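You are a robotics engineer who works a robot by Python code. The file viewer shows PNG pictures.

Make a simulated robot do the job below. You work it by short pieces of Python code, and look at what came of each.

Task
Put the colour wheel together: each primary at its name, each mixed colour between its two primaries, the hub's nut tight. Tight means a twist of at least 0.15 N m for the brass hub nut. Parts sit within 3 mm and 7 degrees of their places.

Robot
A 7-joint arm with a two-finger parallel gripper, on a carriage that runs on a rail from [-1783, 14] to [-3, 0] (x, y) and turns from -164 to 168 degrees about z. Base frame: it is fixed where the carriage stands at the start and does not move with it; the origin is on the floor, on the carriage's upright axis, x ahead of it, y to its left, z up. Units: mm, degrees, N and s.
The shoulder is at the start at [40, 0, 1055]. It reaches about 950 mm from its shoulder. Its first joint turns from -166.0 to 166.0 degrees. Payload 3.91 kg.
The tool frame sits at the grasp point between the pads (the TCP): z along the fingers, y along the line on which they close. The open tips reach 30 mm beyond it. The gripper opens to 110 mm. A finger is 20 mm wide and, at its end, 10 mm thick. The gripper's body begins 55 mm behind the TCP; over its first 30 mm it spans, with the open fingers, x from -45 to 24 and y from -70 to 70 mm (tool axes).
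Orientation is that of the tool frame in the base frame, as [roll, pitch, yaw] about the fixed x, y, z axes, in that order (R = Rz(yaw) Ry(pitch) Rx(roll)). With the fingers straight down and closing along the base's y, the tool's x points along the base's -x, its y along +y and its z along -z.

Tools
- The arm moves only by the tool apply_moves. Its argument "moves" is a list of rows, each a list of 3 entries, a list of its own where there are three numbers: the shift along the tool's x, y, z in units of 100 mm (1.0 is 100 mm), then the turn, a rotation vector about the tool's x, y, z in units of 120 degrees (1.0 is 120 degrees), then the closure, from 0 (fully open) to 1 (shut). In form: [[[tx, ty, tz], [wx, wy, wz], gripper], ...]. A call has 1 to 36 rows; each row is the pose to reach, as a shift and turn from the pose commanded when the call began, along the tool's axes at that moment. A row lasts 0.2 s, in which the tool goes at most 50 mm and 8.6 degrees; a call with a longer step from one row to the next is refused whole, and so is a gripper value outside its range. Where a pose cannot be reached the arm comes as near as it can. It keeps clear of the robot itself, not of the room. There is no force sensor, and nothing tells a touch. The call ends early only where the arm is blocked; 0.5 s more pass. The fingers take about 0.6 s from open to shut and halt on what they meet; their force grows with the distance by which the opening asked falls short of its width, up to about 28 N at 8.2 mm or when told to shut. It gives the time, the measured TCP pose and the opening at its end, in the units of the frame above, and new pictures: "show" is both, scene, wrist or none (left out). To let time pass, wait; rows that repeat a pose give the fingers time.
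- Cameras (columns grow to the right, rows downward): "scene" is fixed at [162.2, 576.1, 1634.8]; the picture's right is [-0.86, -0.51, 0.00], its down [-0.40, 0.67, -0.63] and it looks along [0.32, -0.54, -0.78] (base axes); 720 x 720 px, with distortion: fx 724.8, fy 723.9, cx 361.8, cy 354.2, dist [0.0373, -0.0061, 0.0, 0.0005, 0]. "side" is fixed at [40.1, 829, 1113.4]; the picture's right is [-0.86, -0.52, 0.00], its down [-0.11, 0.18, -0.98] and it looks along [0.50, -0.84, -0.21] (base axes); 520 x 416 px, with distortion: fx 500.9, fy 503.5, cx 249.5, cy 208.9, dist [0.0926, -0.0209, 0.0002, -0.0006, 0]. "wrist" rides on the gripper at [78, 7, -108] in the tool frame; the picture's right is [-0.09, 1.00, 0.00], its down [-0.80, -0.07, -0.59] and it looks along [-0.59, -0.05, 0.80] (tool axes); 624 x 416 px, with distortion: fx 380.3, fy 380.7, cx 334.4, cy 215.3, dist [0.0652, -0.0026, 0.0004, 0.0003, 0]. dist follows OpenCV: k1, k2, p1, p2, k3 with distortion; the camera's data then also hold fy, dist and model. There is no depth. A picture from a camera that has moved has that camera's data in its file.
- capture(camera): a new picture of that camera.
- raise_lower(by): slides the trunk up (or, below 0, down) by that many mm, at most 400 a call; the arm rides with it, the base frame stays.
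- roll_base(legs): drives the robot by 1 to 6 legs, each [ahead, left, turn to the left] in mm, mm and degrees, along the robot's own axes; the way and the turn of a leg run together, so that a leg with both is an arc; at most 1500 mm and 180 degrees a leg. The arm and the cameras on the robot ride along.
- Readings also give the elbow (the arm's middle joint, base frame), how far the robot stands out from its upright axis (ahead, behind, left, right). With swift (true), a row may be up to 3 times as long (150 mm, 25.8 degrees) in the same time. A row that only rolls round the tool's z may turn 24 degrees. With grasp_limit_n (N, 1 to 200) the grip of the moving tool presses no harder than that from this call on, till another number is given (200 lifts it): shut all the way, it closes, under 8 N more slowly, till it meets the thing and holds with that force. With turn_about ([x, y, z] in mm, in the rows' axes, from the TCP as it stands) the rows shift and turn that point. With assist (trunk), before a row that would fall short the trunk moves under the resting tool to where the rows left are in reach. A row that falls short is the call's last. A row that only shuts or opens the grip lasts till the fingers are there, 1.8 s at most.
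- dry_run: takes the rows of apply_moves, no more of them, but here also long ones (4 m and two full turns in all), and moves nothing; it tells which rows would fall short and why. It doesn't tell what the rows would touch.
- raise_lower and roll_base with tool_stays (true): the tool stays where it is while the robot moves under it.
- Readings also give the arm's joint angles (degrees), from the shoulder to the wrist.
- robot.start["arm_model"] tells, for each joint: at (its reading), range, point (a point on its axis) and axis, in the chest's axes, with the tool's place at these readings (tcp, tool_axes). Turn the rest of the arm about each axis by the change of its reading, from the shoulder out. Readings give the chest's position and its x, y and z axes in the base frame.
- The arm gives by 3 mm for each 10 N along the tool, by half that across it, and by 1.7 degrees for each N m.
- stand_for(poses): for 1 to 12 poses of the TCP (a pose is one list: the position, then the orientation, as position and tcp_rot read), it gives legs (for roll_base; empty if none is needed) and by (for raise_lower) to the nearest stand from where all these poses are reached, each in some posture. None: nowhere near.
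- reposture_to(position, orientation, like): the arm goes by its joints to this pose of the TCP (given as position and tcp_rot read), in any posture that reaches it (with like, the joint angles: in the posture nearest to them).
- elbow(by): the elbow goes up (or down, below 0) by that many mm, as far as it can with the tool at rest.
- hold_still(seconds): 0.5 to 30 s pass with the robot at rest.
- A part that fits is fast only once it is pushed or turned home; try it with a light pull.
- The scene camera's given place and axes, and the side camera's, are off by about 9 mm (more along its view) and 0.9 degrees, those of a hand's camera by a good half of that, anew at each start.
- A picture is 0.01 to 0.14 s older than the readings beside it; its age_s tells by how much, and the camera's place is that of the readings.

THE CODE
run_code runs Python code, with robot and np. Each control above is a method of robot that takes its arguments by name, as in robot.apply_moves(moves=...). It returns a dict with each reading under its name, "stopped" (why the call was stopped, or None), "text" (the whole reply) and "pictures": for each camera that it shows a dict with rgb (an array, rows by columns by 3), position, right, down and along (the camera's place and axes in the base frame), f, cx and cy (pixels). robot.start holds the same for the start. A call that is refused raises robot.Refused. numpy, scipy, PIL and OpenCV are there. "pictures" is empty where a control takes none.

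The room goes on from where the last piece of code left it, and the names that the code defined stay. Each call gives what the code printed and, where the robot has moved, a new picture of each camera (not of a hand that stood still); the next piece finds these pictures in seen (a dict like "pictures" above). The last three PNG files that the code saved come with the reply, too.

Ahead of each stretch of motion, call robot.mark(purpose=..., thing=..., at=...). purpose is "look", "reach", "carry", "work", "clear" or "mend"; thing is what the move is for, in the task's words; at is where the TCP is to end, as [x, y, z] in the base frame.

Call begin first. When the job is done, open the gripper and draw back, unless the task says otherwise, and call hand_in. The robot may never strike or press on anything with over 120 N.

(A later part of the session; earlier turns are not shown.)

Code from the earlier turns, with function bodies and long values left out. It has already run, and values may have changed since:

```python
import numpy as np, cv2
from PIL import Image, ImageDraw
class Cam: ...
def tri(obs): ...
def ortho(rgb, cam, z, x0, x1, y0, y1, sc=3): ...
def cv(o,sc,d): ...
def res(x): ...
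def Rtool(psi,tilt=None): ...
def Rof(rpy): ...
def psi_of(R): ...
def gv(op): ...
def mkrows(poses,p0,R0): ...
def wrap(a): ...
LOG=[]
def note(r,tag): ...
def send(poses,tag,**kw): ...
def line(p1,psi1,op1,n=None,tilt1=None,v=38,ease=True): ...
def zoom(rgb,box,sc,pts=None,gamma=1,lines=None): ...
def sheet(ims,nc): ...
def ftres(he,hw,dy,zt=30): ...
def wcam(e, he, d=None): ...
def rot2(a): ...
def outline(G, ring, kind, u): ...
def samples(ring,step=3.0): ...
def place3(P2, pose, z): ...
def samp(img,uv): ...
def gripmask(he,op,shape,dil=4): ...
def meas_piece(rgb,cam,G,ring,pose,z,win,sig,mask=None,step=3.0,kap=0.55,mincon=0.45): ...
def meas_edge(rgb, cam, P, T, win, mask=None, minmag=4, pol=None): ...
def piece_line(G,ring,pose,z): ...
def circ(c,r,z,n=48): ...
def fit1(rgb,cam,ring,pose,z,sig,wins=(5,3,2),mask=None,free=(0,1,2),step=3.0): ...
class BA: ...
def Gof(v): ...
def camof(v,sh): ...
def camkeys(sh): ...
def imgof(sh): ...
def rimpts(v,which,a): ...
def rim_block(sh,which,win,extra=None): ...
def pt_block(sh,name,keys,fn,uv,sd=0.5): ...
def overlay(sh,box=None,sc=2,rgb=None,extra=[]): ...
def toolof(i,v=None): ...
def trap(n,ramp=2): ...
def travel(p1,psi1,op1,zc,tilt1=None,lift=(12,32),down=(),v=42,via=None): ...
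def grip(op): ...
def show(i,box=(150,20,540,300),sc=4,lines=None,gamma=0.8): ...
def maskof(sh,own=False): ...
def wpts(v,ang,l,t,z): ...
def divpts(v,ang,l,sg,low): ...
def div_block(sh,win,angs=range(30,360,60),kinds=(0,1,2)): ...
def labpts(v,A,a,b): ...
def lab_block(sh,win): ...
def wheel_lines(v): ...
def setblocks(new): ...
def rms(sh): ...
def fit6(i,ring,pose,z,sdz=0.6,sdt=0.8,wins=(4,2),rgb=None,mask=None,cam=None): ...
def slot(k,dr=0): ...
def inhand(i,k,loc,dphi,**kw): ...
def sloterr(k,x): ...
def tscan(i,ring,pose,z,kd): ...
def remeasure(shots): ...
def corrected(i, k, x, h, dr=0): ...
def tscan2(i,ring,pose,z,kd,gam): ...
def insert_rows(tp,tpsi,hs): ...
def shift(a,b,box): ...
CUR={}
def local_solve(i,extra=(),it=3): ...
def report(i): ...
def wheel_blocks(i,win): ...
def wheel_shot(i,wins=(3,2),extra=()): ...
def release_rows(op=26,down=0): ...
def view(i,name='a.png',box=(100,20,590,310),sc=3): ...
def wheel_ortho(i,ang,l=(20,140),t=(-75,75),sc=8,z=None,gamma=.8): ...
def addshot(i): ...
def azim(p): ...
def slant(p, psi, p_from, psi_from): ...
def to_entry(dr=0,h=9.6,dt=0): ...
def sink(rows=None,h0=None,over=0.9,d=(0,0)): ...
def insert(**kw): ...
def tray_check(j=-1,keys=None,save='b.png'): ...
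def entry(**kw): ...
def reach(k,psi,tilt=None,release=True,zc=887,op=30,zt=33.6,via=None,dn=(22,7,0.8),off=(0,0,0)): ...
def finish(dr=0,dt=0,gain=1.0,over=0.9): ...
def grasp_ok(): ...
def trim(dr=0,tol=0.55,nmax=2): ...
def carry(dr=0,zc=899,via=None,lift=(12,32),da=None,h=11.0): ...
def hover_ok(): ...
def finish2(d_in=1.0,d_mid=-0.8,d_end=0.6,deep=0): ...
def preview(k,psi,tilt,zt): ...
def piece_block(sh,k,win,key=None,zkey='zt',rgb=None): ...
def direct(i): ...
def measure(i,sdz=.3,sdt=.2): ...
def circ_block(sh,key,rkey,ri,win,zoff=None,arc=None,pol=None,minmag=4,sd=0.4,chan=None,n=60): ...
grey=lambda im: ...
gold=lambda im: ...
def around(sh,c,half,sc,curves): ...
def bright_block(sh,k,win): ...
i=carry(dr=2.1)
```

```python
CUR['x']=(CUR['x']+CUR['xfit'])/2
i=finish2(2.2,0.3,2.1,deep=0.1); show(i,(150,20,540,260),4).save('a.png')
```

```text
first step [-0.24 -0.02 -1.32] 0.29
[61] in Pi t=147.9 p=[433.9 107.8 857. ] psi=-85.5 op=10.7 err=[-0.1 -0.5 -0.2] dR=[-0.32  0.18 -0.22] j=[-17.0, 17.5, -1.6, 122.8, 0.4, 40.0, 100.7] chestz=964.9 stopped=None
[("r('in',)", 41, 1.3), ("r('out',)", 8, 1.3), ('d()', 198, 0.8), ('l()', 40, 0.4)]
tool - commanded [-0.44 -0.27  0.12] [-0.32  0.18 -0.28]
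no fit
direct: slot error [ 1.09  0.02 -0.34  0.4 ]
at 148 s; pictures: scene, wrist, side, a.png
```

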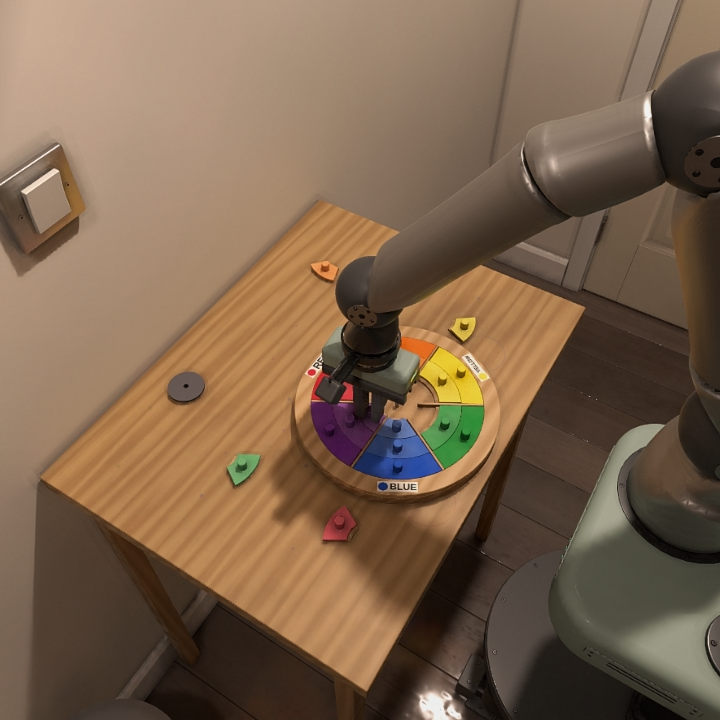

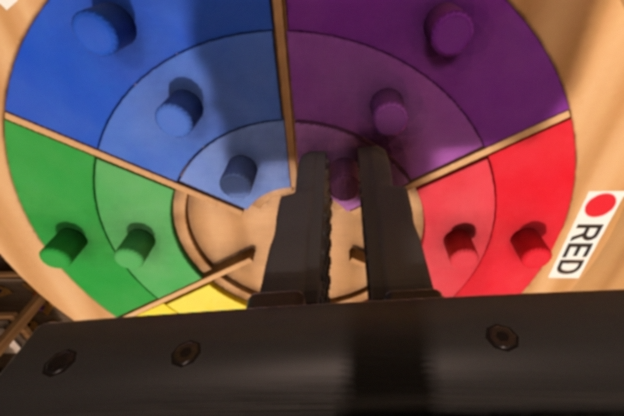

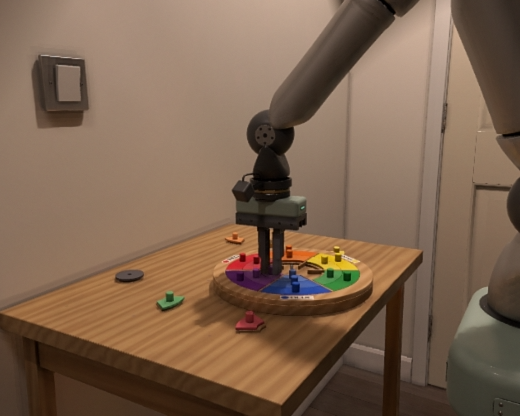

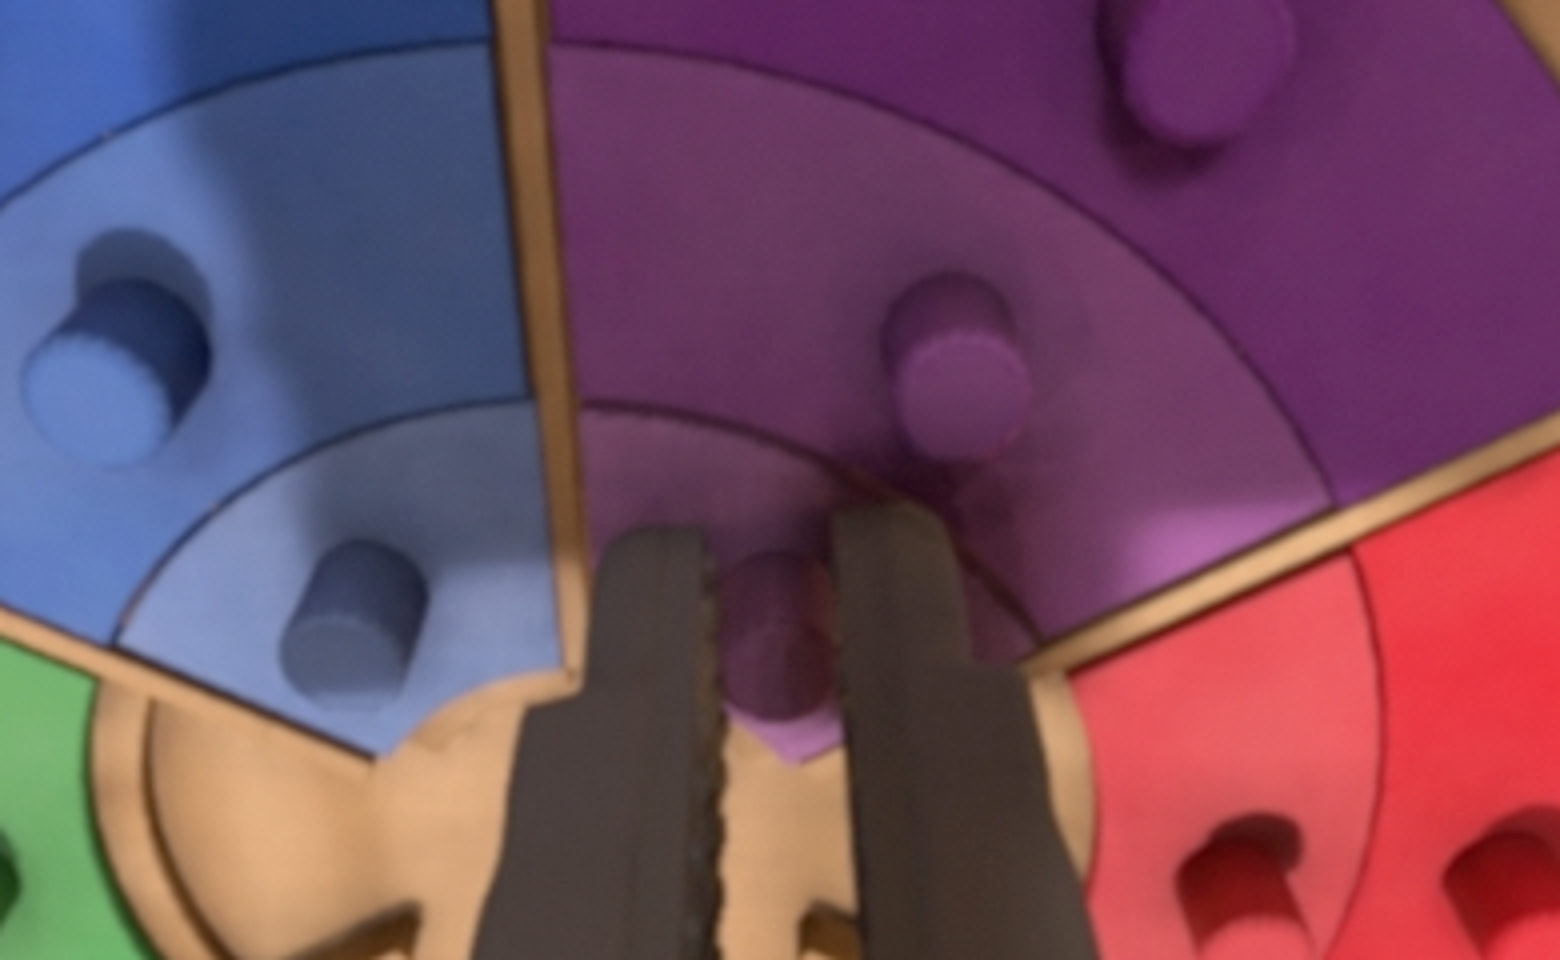

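```python
i=reach('Ri',-15,zt=33.5); grasp_ok(); view(i,'a.png')
i=carry(dr=2.1); view(i,'b.png')
```

```text
[62] grasp Ri t=151.9 p=[389.7 254.6 839.7] psi=-14.9 op=29.7 err=[ 0.8 -0.2 -0.9] dR=[-0.27 -0.24  0.1 ] j=[-22.6, 22.9, 16.1, 119.2, -10.2, 39.2, 60.1] chestz=964.9 stopped=None
[("p('Ri',)", 13, 1.6), ("r('in',)", 6, 0.7), ('d()', 43, 0.4), ('l()', 42, 0.3)]
tool - commanded [-0.06  0.91 -0.6 ] [-0.16 -0.22  0.17]
knob in tool [-0.15 -0.81 32.9 ] phi 0.88
[63] mouth Ri t=155.0 p=[455.   71.7 869.5] psi=-16.2 op=10.7 err=[-0.2  0.4 -0.1] dR=[-0.14  0.25  0.09] j=[-1.3, 18.0, 9.8, 119.8, -4.6, 42.8, 30.2] chestz=964.9 stopped=None
[("r('in',)", 47, 1.4), ("r('out',)", 36, 1.0), ('d()', 132, 1.3), ('l()', 14, 0.6)]
tool - commanded [0.46 0.4  0.03] [-0.09  0.17  0.09]
fit: in hand [ 0.42  0.78 32.9 ] dphi -1.69 sd 0.5 [0, 5, 9, 0] | slot error [ 2.32  1.25 -1.77 11.73]
direct: slot error [ 2.66  0.35 -0.08 11.73]
at 155 s; pictures: scene, wrist, side, a.png, b.png
```

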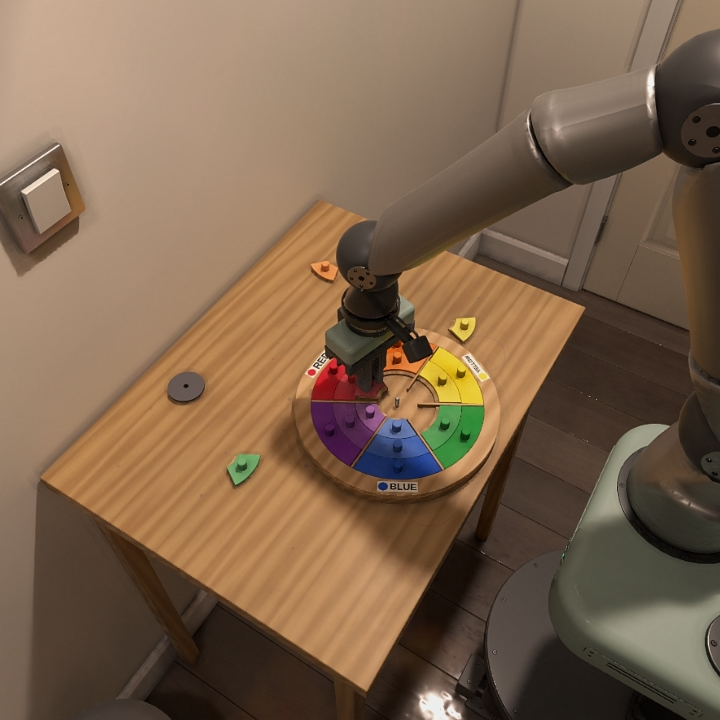

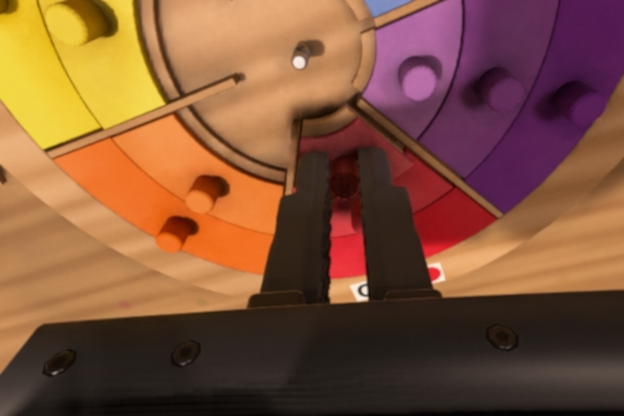

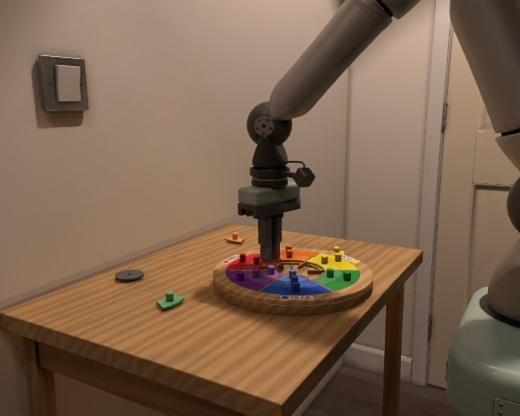

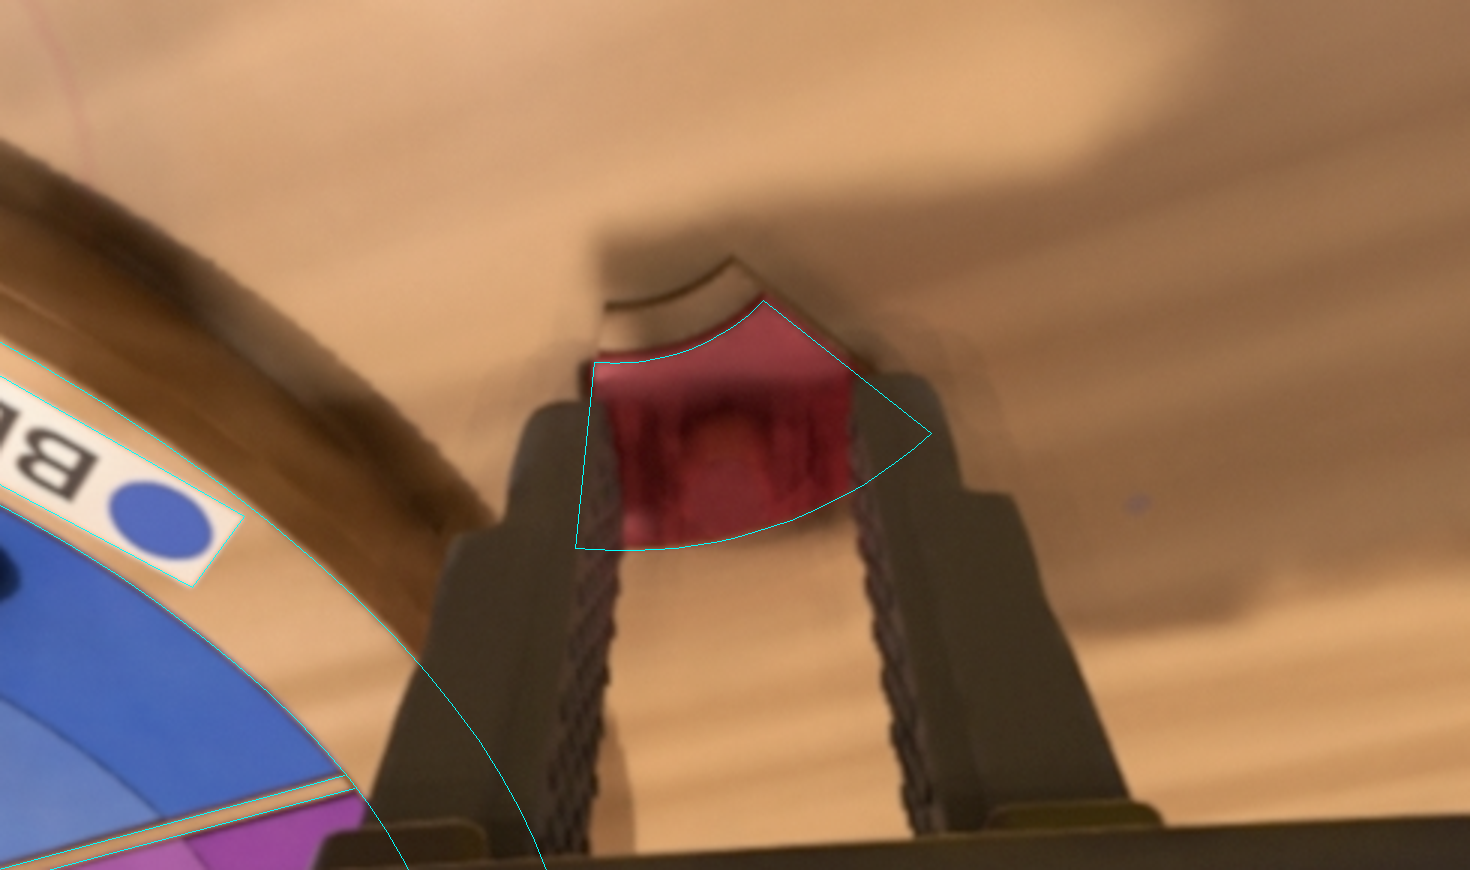

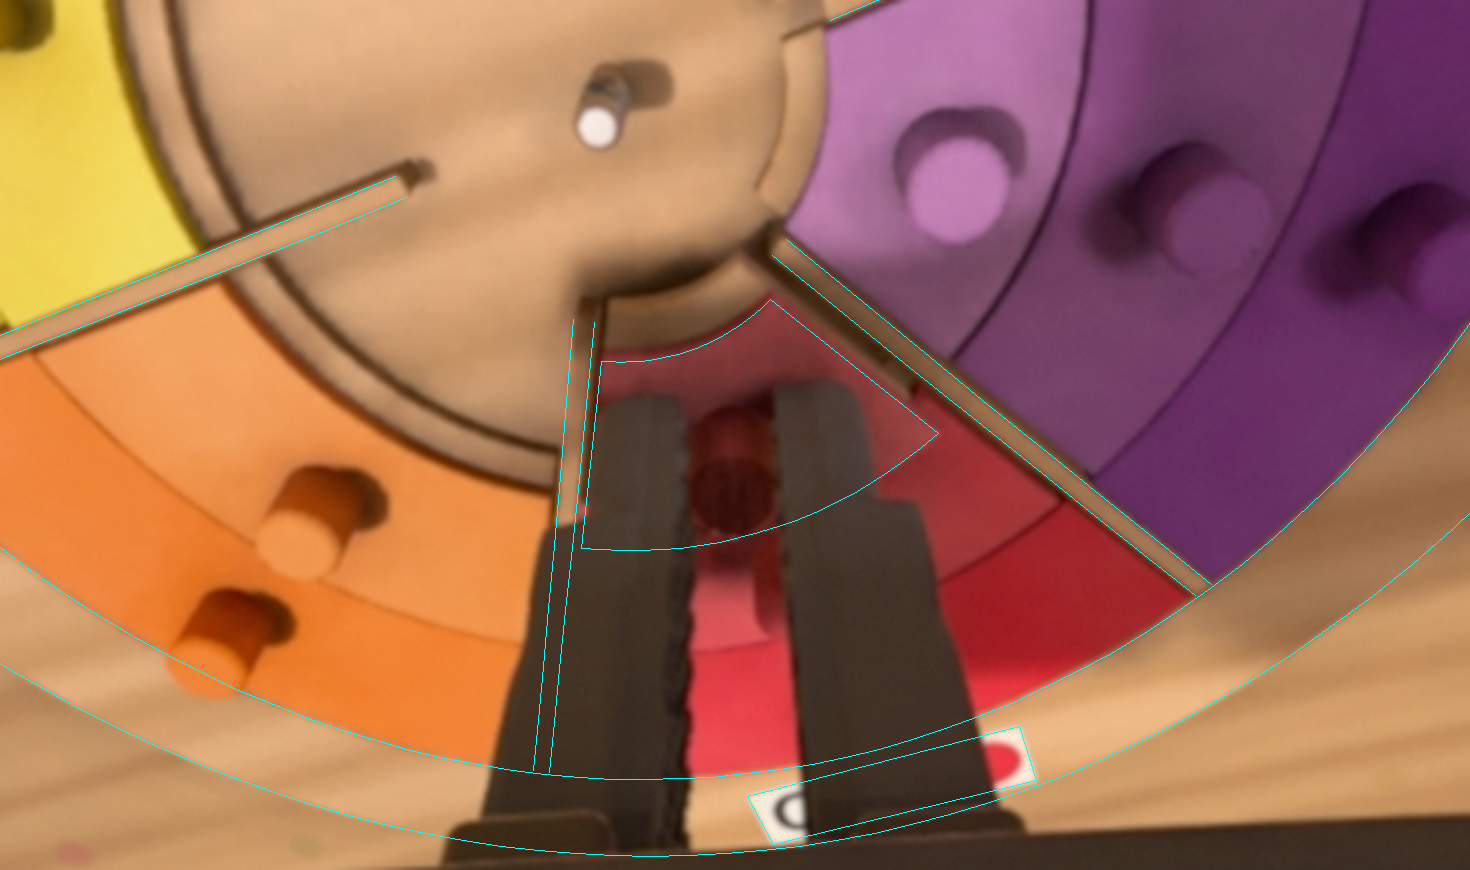

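```python
i=finish2(2.3,0.7,2.1,deep=0.1); show(i,(150,20,540,260),4).save('a.png')
```

```text
first step [-0.36 -0.35 -2.13] 0.08
[64] in Ri t=156.4 p=[455.5  69.9 856.6] psi=-16.2 op=10.7 err=[ 0.9 -1.1 -0.8] dR=[-0.16  0.15  0.01] j=[-1.4, 19.2, 9.5, 120.5, -5.0, 40.9, 30.4] chestz=965.0 stopped=None
[('l()', 6, 0.9), ("r('in',)", 42, 1.2), ("r('out',)", 27, 0.8), ('d()', 125, 1.4)]
tool - commanded [ 0.61 -0.66  0.13] [-0.1   0.11  0.04]
fit: in hand [-0.14  0.2  32.9 ] dphi -0.88 sd 0.62 [0, 6, 10, 1] | slot error [ 2.35 -0.86 -0.94 -0.39]
direct: slot error [ 2.3  -1.06 -0.06 -0.39]
at 156 s; pictures: scene, wrist, side, a.png
```

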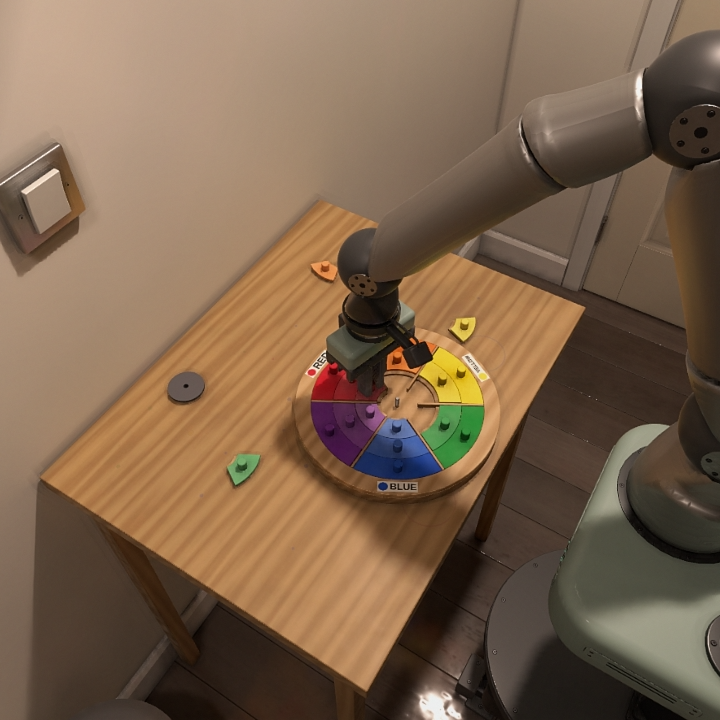

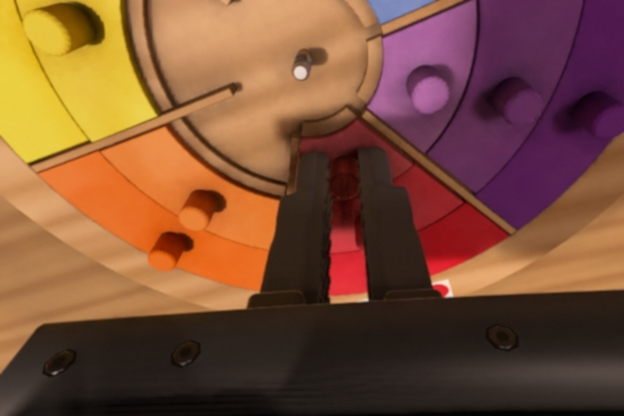

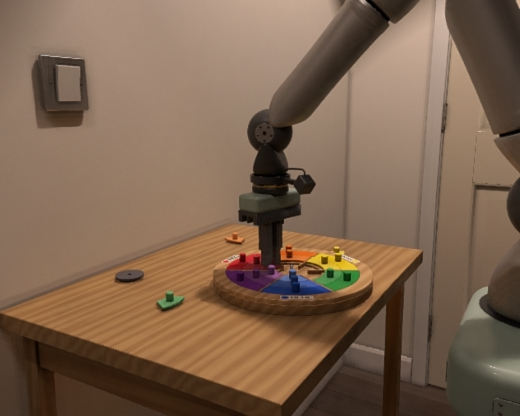

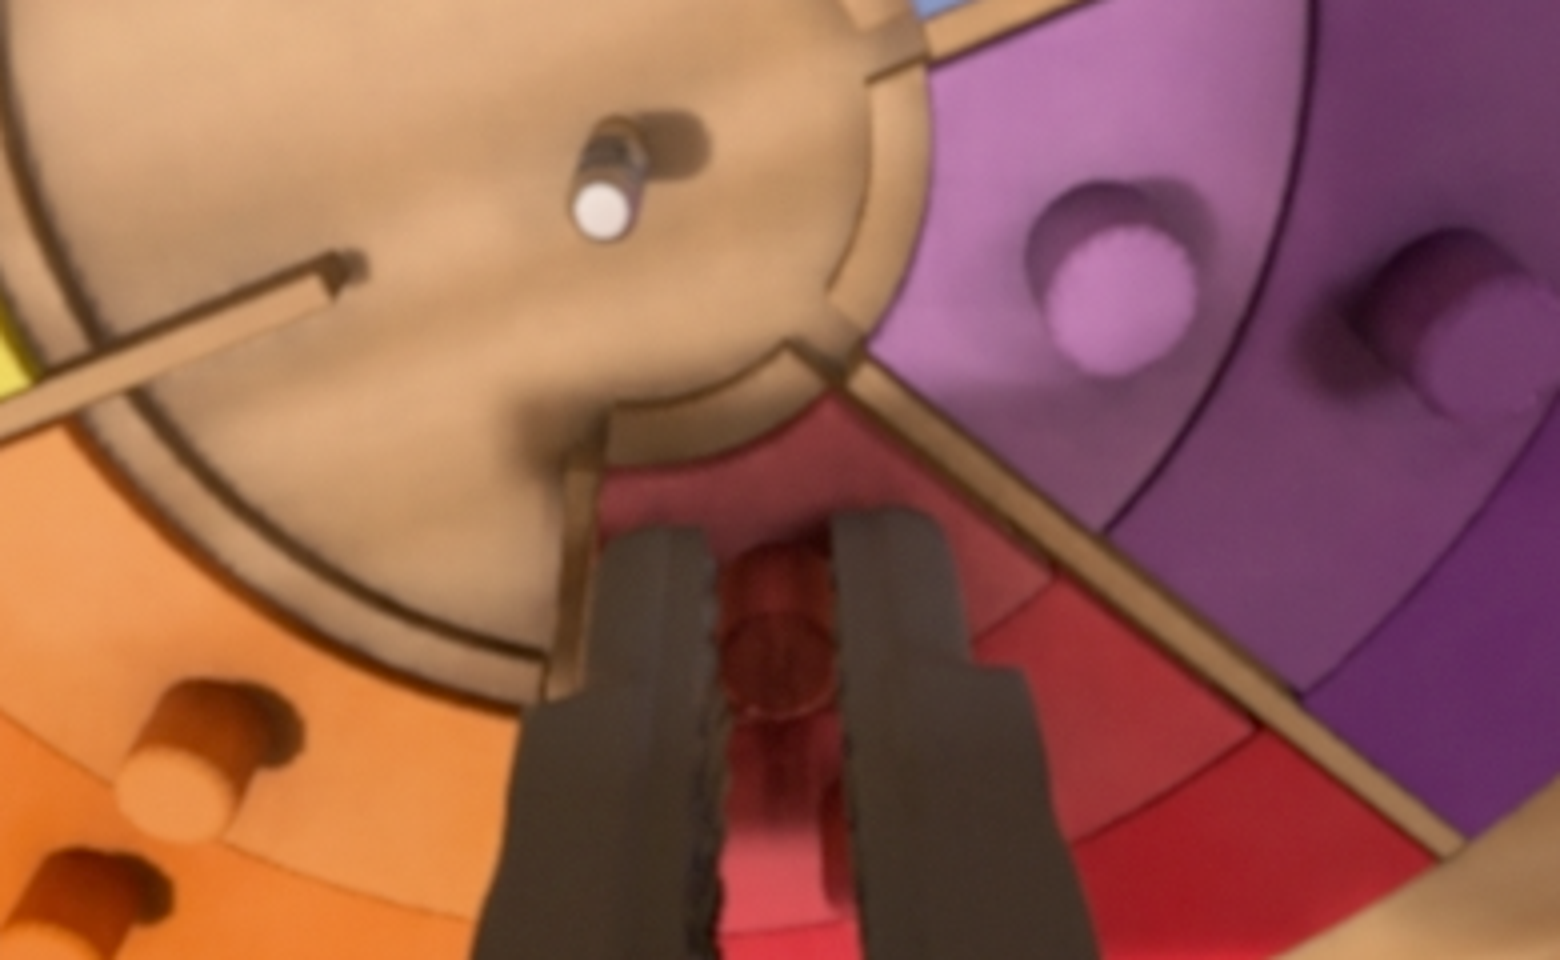

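```python
import inspect
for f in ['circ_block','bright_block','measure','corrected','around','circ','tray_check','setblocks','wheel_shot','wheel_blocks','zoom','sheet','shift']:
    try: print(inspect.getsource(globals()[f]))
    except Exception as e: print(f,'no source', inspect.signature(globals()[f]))
Image.fromarray(LOG[64]['pics']['scene']['rgb']).resize((1080,1080)).save('a.png')
Image.fromarray(LOG[64]['pics']['wrist']['rgb']).resize((1248,832)).save('b.png')
Image.fromarray(LOG[64]['pics']['side']['rgb']).resize((1040,832)).save('c.png')
```

```text
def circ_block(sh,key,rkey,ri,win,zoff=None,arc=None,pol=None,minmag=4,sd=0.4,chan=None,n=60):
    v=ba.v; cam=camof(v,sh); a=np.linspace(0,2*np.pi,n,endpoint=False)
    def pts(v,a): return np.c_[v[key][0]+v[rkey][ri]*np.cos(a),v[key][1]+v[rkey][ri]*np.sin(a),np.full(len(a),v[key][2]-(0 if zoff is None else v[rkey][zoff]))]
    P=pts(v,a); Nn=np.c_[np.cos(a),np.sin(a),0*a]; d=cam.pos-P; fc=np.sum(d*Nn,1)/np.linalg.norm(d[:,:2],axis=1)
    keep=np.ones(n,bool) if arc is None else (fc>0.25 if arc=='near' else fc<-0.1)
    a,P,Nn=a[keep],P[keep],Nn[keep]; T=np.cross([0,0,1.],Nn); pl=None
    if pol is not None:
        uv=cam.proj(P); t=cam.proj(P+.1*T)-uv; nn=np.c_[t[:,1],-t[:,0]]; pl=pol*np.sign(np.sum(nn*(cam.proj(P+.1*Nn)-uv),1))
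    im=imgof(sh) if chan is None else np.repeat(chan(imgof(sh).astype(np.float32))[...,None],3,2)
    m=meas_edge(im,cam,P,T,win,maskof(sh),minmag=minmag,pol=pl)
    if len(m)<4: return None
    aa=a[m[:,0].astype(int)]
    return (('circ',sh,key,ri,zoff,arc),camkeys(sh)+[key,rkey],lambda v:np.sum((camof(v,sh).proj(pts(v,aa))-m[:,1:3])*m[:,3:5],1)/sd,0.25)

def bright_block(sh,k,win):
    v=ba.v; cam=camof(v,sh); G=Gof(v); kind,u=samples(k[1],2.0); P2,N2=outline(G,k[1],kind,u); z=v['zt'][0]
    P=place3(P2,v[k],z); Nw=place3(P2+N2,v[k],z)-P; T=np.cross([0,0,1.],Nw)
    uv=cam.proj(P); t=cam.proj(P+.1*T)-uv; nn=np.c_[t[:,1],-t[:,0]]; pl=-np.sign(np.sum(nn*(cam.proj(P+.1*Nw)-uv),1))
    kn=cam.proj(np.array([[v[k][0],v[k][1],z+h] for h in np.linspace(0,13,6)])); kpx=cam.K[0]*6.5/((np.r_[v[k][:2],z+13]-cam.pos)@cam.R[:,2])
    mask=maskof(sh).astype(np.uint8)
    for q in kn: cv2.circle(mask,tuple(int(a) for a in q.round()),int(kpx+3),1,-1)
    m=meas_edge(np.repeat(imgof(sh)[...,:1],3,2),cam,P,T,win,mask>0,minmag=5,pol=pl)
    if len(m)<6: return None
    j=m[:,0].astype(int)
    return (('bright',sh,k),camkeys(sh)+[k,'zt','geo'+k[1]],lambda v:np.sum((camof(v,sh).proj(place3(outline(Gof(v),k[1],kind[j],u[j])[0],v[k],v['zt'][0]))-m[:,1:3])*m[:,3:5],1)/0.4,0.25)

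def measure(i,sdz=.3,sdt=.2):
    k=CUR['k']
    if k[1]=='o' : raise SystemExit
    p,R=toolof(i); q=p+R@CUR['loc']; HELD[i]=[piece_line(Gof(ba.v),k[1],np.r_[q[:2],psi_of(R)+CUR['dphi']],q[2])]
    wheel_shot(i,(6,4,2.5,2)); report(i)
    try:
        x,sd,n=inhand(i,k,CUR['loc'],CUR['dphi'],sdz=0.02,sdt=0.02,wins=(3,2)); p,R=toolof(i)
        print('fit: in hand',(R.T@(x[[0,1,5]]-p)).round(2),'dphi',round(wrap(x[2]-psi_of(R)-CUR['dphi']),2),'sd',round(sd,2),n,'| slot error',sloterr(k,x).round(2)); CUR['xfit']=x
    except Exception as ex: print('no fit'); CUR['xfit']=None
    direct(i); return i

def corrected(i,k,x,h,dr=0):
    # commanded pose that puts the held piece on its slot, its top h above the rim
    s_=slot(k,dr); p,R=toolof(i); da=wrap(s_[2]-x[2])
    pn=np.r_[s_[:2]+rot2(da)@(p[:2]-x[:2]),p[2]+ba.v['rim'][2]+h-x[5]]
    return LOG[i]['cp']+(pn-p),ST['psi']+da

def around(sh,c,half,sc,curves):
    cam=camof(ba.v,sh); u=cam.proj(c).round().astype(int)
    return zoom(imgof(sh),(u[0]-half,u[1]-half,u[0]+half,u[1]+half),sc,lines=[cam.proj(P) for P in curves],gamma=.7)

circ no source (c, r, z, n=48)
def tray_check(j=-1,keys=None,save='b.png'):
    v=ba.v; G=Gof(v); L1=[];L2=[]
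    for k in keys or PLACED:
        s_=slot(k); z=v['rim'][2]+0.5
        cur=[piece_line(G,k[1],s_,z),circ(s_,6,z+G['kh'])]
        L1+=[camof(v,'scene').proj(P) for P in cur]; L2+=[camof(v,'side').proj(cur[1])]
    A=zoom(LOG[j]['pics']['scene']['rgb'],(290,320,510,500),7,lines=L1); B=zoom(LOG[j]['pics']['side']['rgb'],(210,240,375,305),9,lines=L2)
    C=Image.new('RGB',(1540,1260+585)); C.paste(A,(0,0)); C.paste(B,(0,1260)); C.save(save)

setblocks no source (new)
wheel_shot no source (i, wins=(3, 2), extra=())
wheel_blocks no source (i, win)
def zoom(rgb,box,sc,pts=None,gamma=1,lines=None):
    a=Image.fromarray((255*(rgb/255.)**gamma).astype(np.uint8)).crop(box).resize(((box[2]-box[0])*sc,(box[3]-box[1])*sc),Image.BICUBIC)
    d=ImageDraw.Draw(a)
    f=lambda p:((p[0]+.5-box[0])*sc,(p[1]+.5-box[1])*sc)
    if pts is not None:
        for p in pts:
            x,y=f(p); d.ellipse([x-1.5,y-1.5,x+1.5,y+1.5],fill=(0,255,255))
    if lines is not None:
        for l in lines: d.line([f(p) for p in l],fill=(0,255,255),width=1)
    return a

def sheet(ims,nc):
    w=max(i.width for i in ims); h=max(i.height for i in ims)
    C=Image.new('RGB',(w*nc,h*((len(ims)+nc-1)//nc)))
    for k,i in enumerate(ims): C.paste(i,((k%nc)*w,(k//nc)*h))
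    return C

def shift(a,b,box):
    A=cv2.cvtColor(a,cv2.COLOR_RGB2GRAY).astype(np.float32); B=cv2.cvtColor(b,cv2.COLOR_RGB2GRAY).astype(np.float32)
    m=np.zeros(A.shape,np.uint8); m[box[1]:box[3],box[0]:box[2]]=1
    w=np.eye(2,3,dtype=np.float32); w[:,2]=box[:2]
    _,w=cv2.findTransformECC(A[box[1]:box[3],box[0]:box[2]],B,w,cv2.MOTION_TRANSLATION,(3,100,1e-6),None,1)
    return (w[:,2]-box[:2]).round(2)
at 156 s; pictures: a.png, b.png, c.png
```

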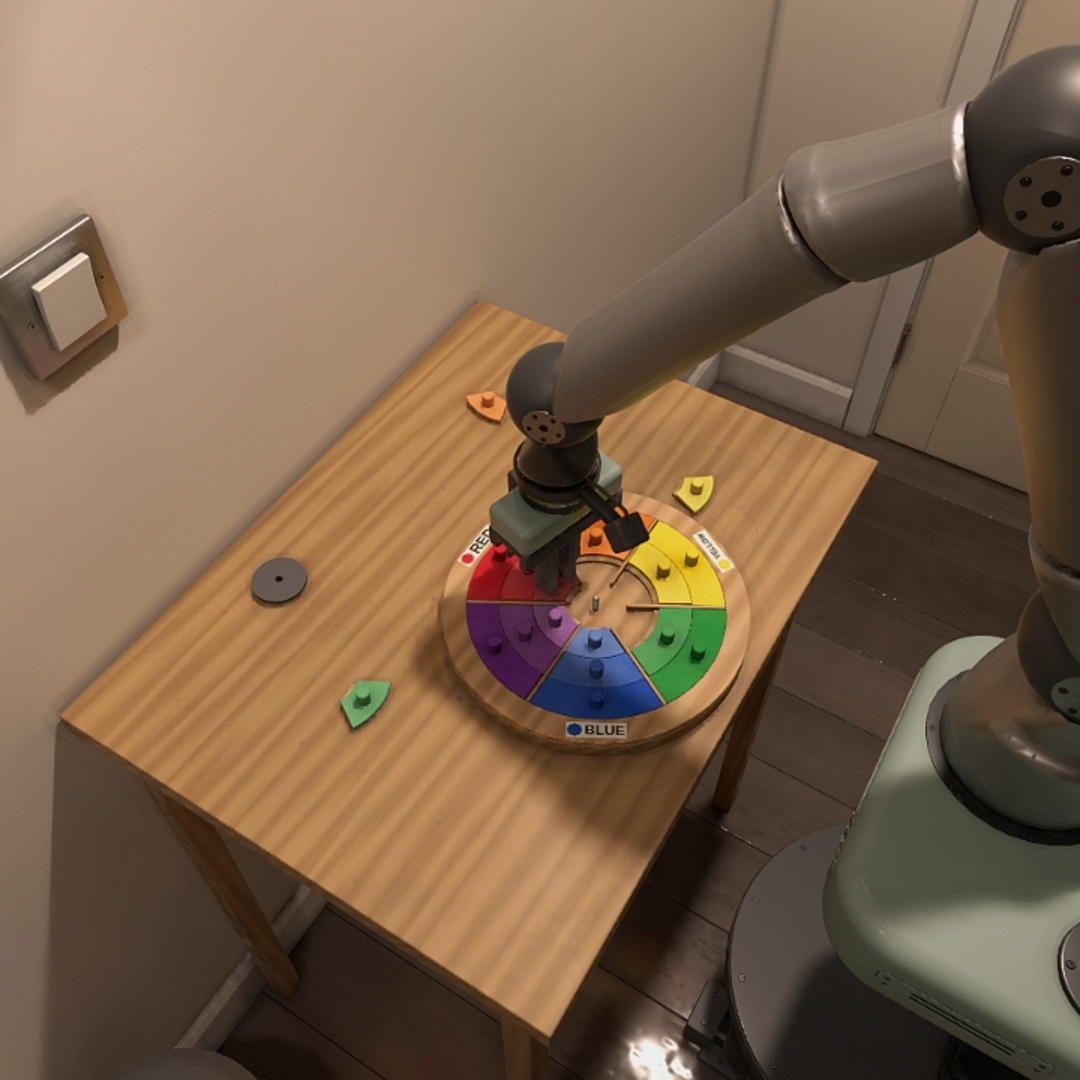

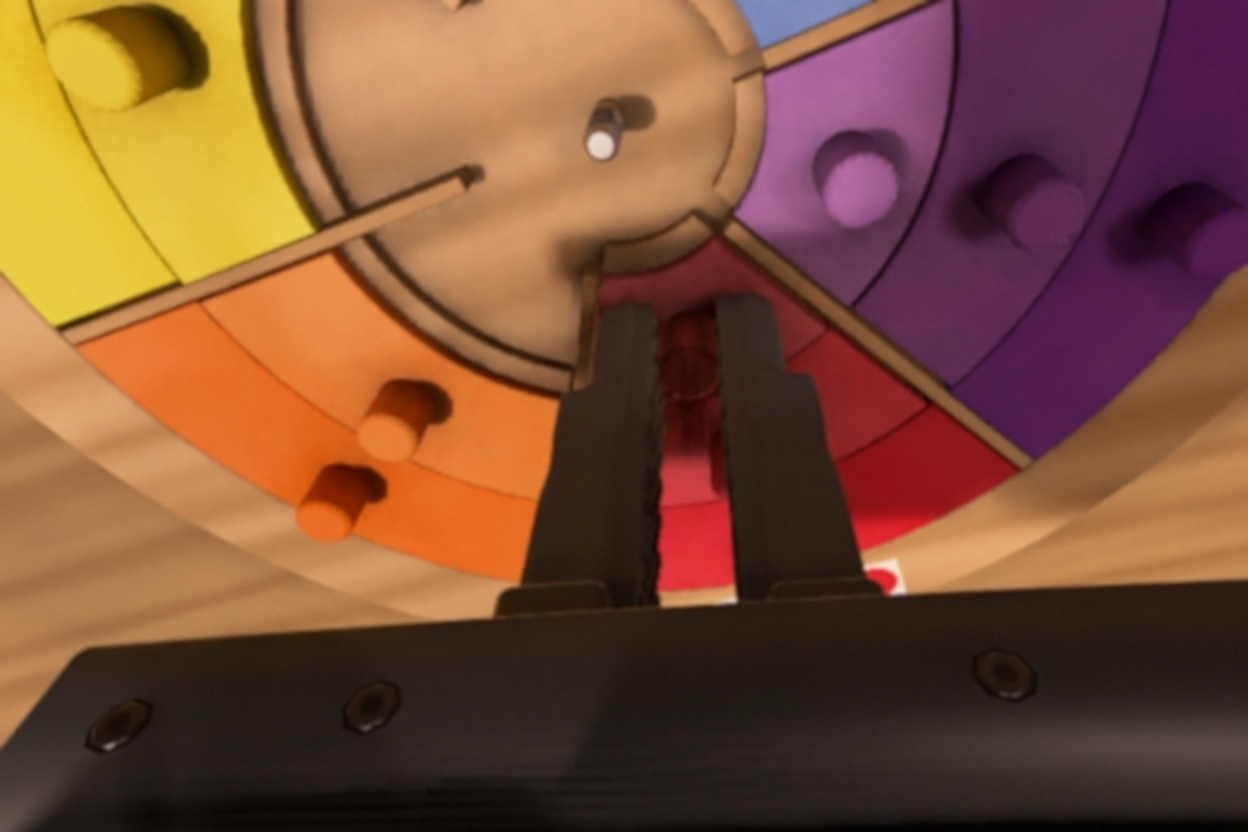

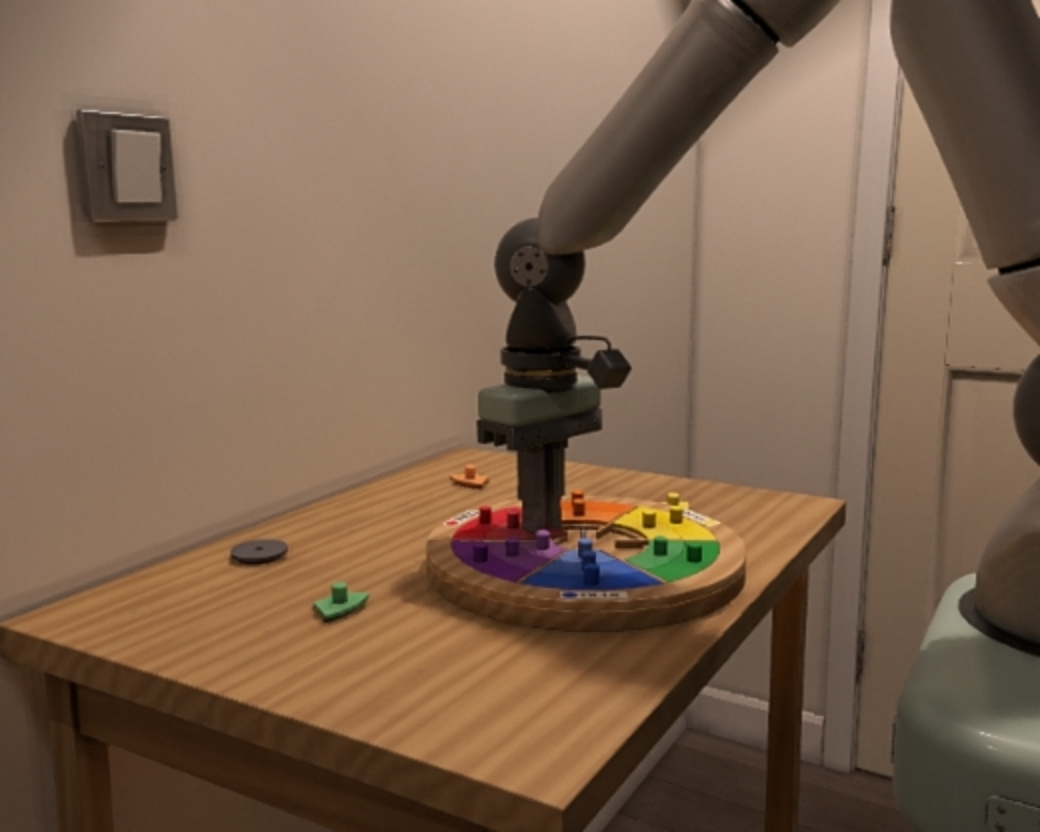

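```python
i=reach('Gi',0.0,zt=33.4); grasp_ok(); view(i,'a.png')
```

```text
[65] grasp Gi t=159.7 p=[539.2 250.3 841.5] psi=-0.1 op=29.7 err=[ 0.2 -0.1  1. ] dR=[-0.2  0.3 -0.1] j=[-16.9, 37.5, 13.6, 92.8, -10.6, 51.1, 34.6] chestz=964.9 stopped=None
[("p('Gi',)", 15, 1.1), ("r('in',)", 8, 1.1), ("r('out',)", 15, 1.6)]
tool - commanded [ 1.01 -1.1  -0.15] [-0.01  0.2  -0.1 ]
knob in tool [ 0.9   1.1  33.26] phi 178.86
at 160 s; pictures: scene, wrist, side, a.png
```

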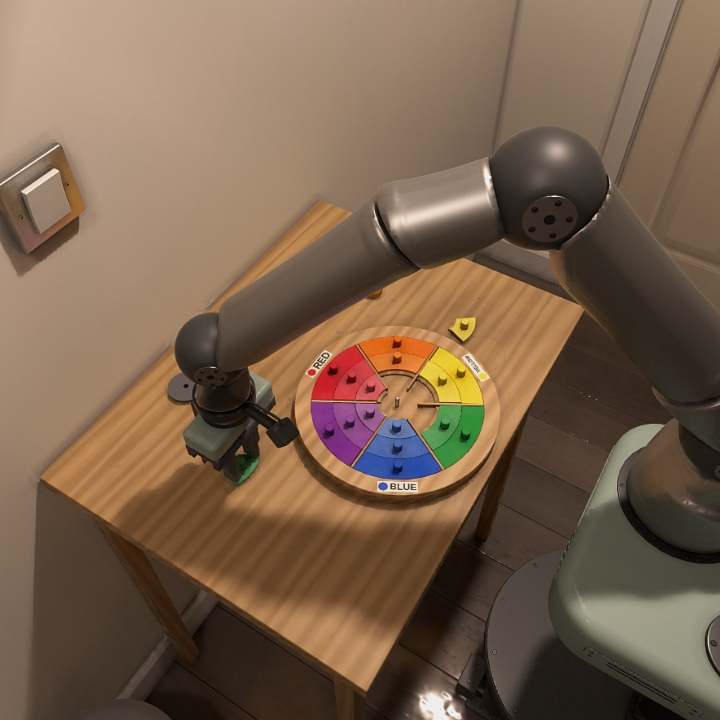

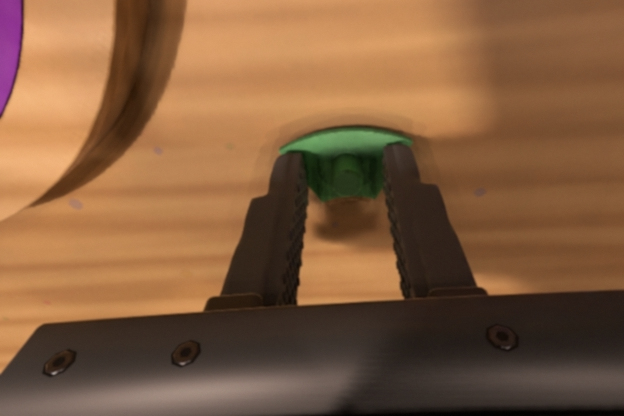

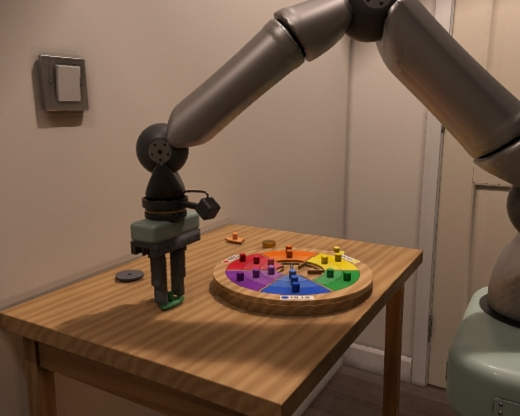

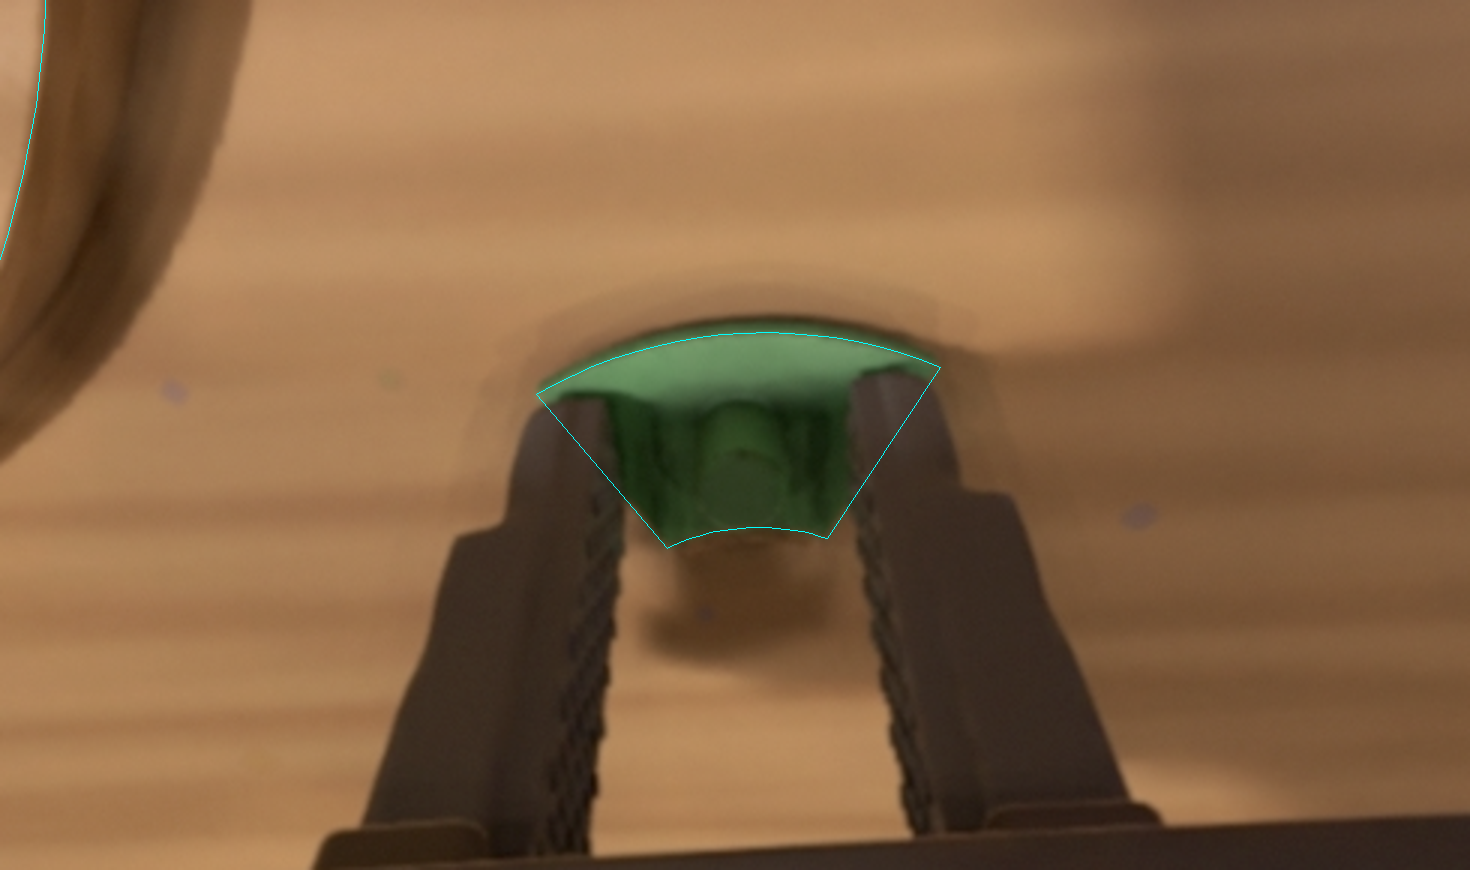

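```python
i=carry(dr=2.1); view(i,'b.png')
```

```text
[66] mouth Gi t=162.9 p=[372.8  70.8 868.1] psi=1.0 op=10.7 err=[ 1.6 -1.1 -1.9] dR=[0.1  0.   0.28] j=[-0.4, 8.1, 12.3, 134.4, -2.7, 37.7, 13.8] chestz=964.9 stopped=None
[("p('Yi',)", 13, 0.5), ("r('in',)", 39, 2.2), ("r('out',)", 21, 0.6), ('d()', 184, 1.0), ('l()', 44, 0.6)]
tool - commanded [ 1.32 -1.33 -1.38] [ 0.12 -0.05  0.23]
fit: in hand [ 0.21 -0.17 33.26] dphi 0.39 sd 0.21 [18, 0, 4, 5] | slot error [-0.15  1.4   0.72 10.32]
direct: slot error [ 0.54  1.25  0.33 10.32]
at 163 s; pictures: scene, wrist, side, b.png
```

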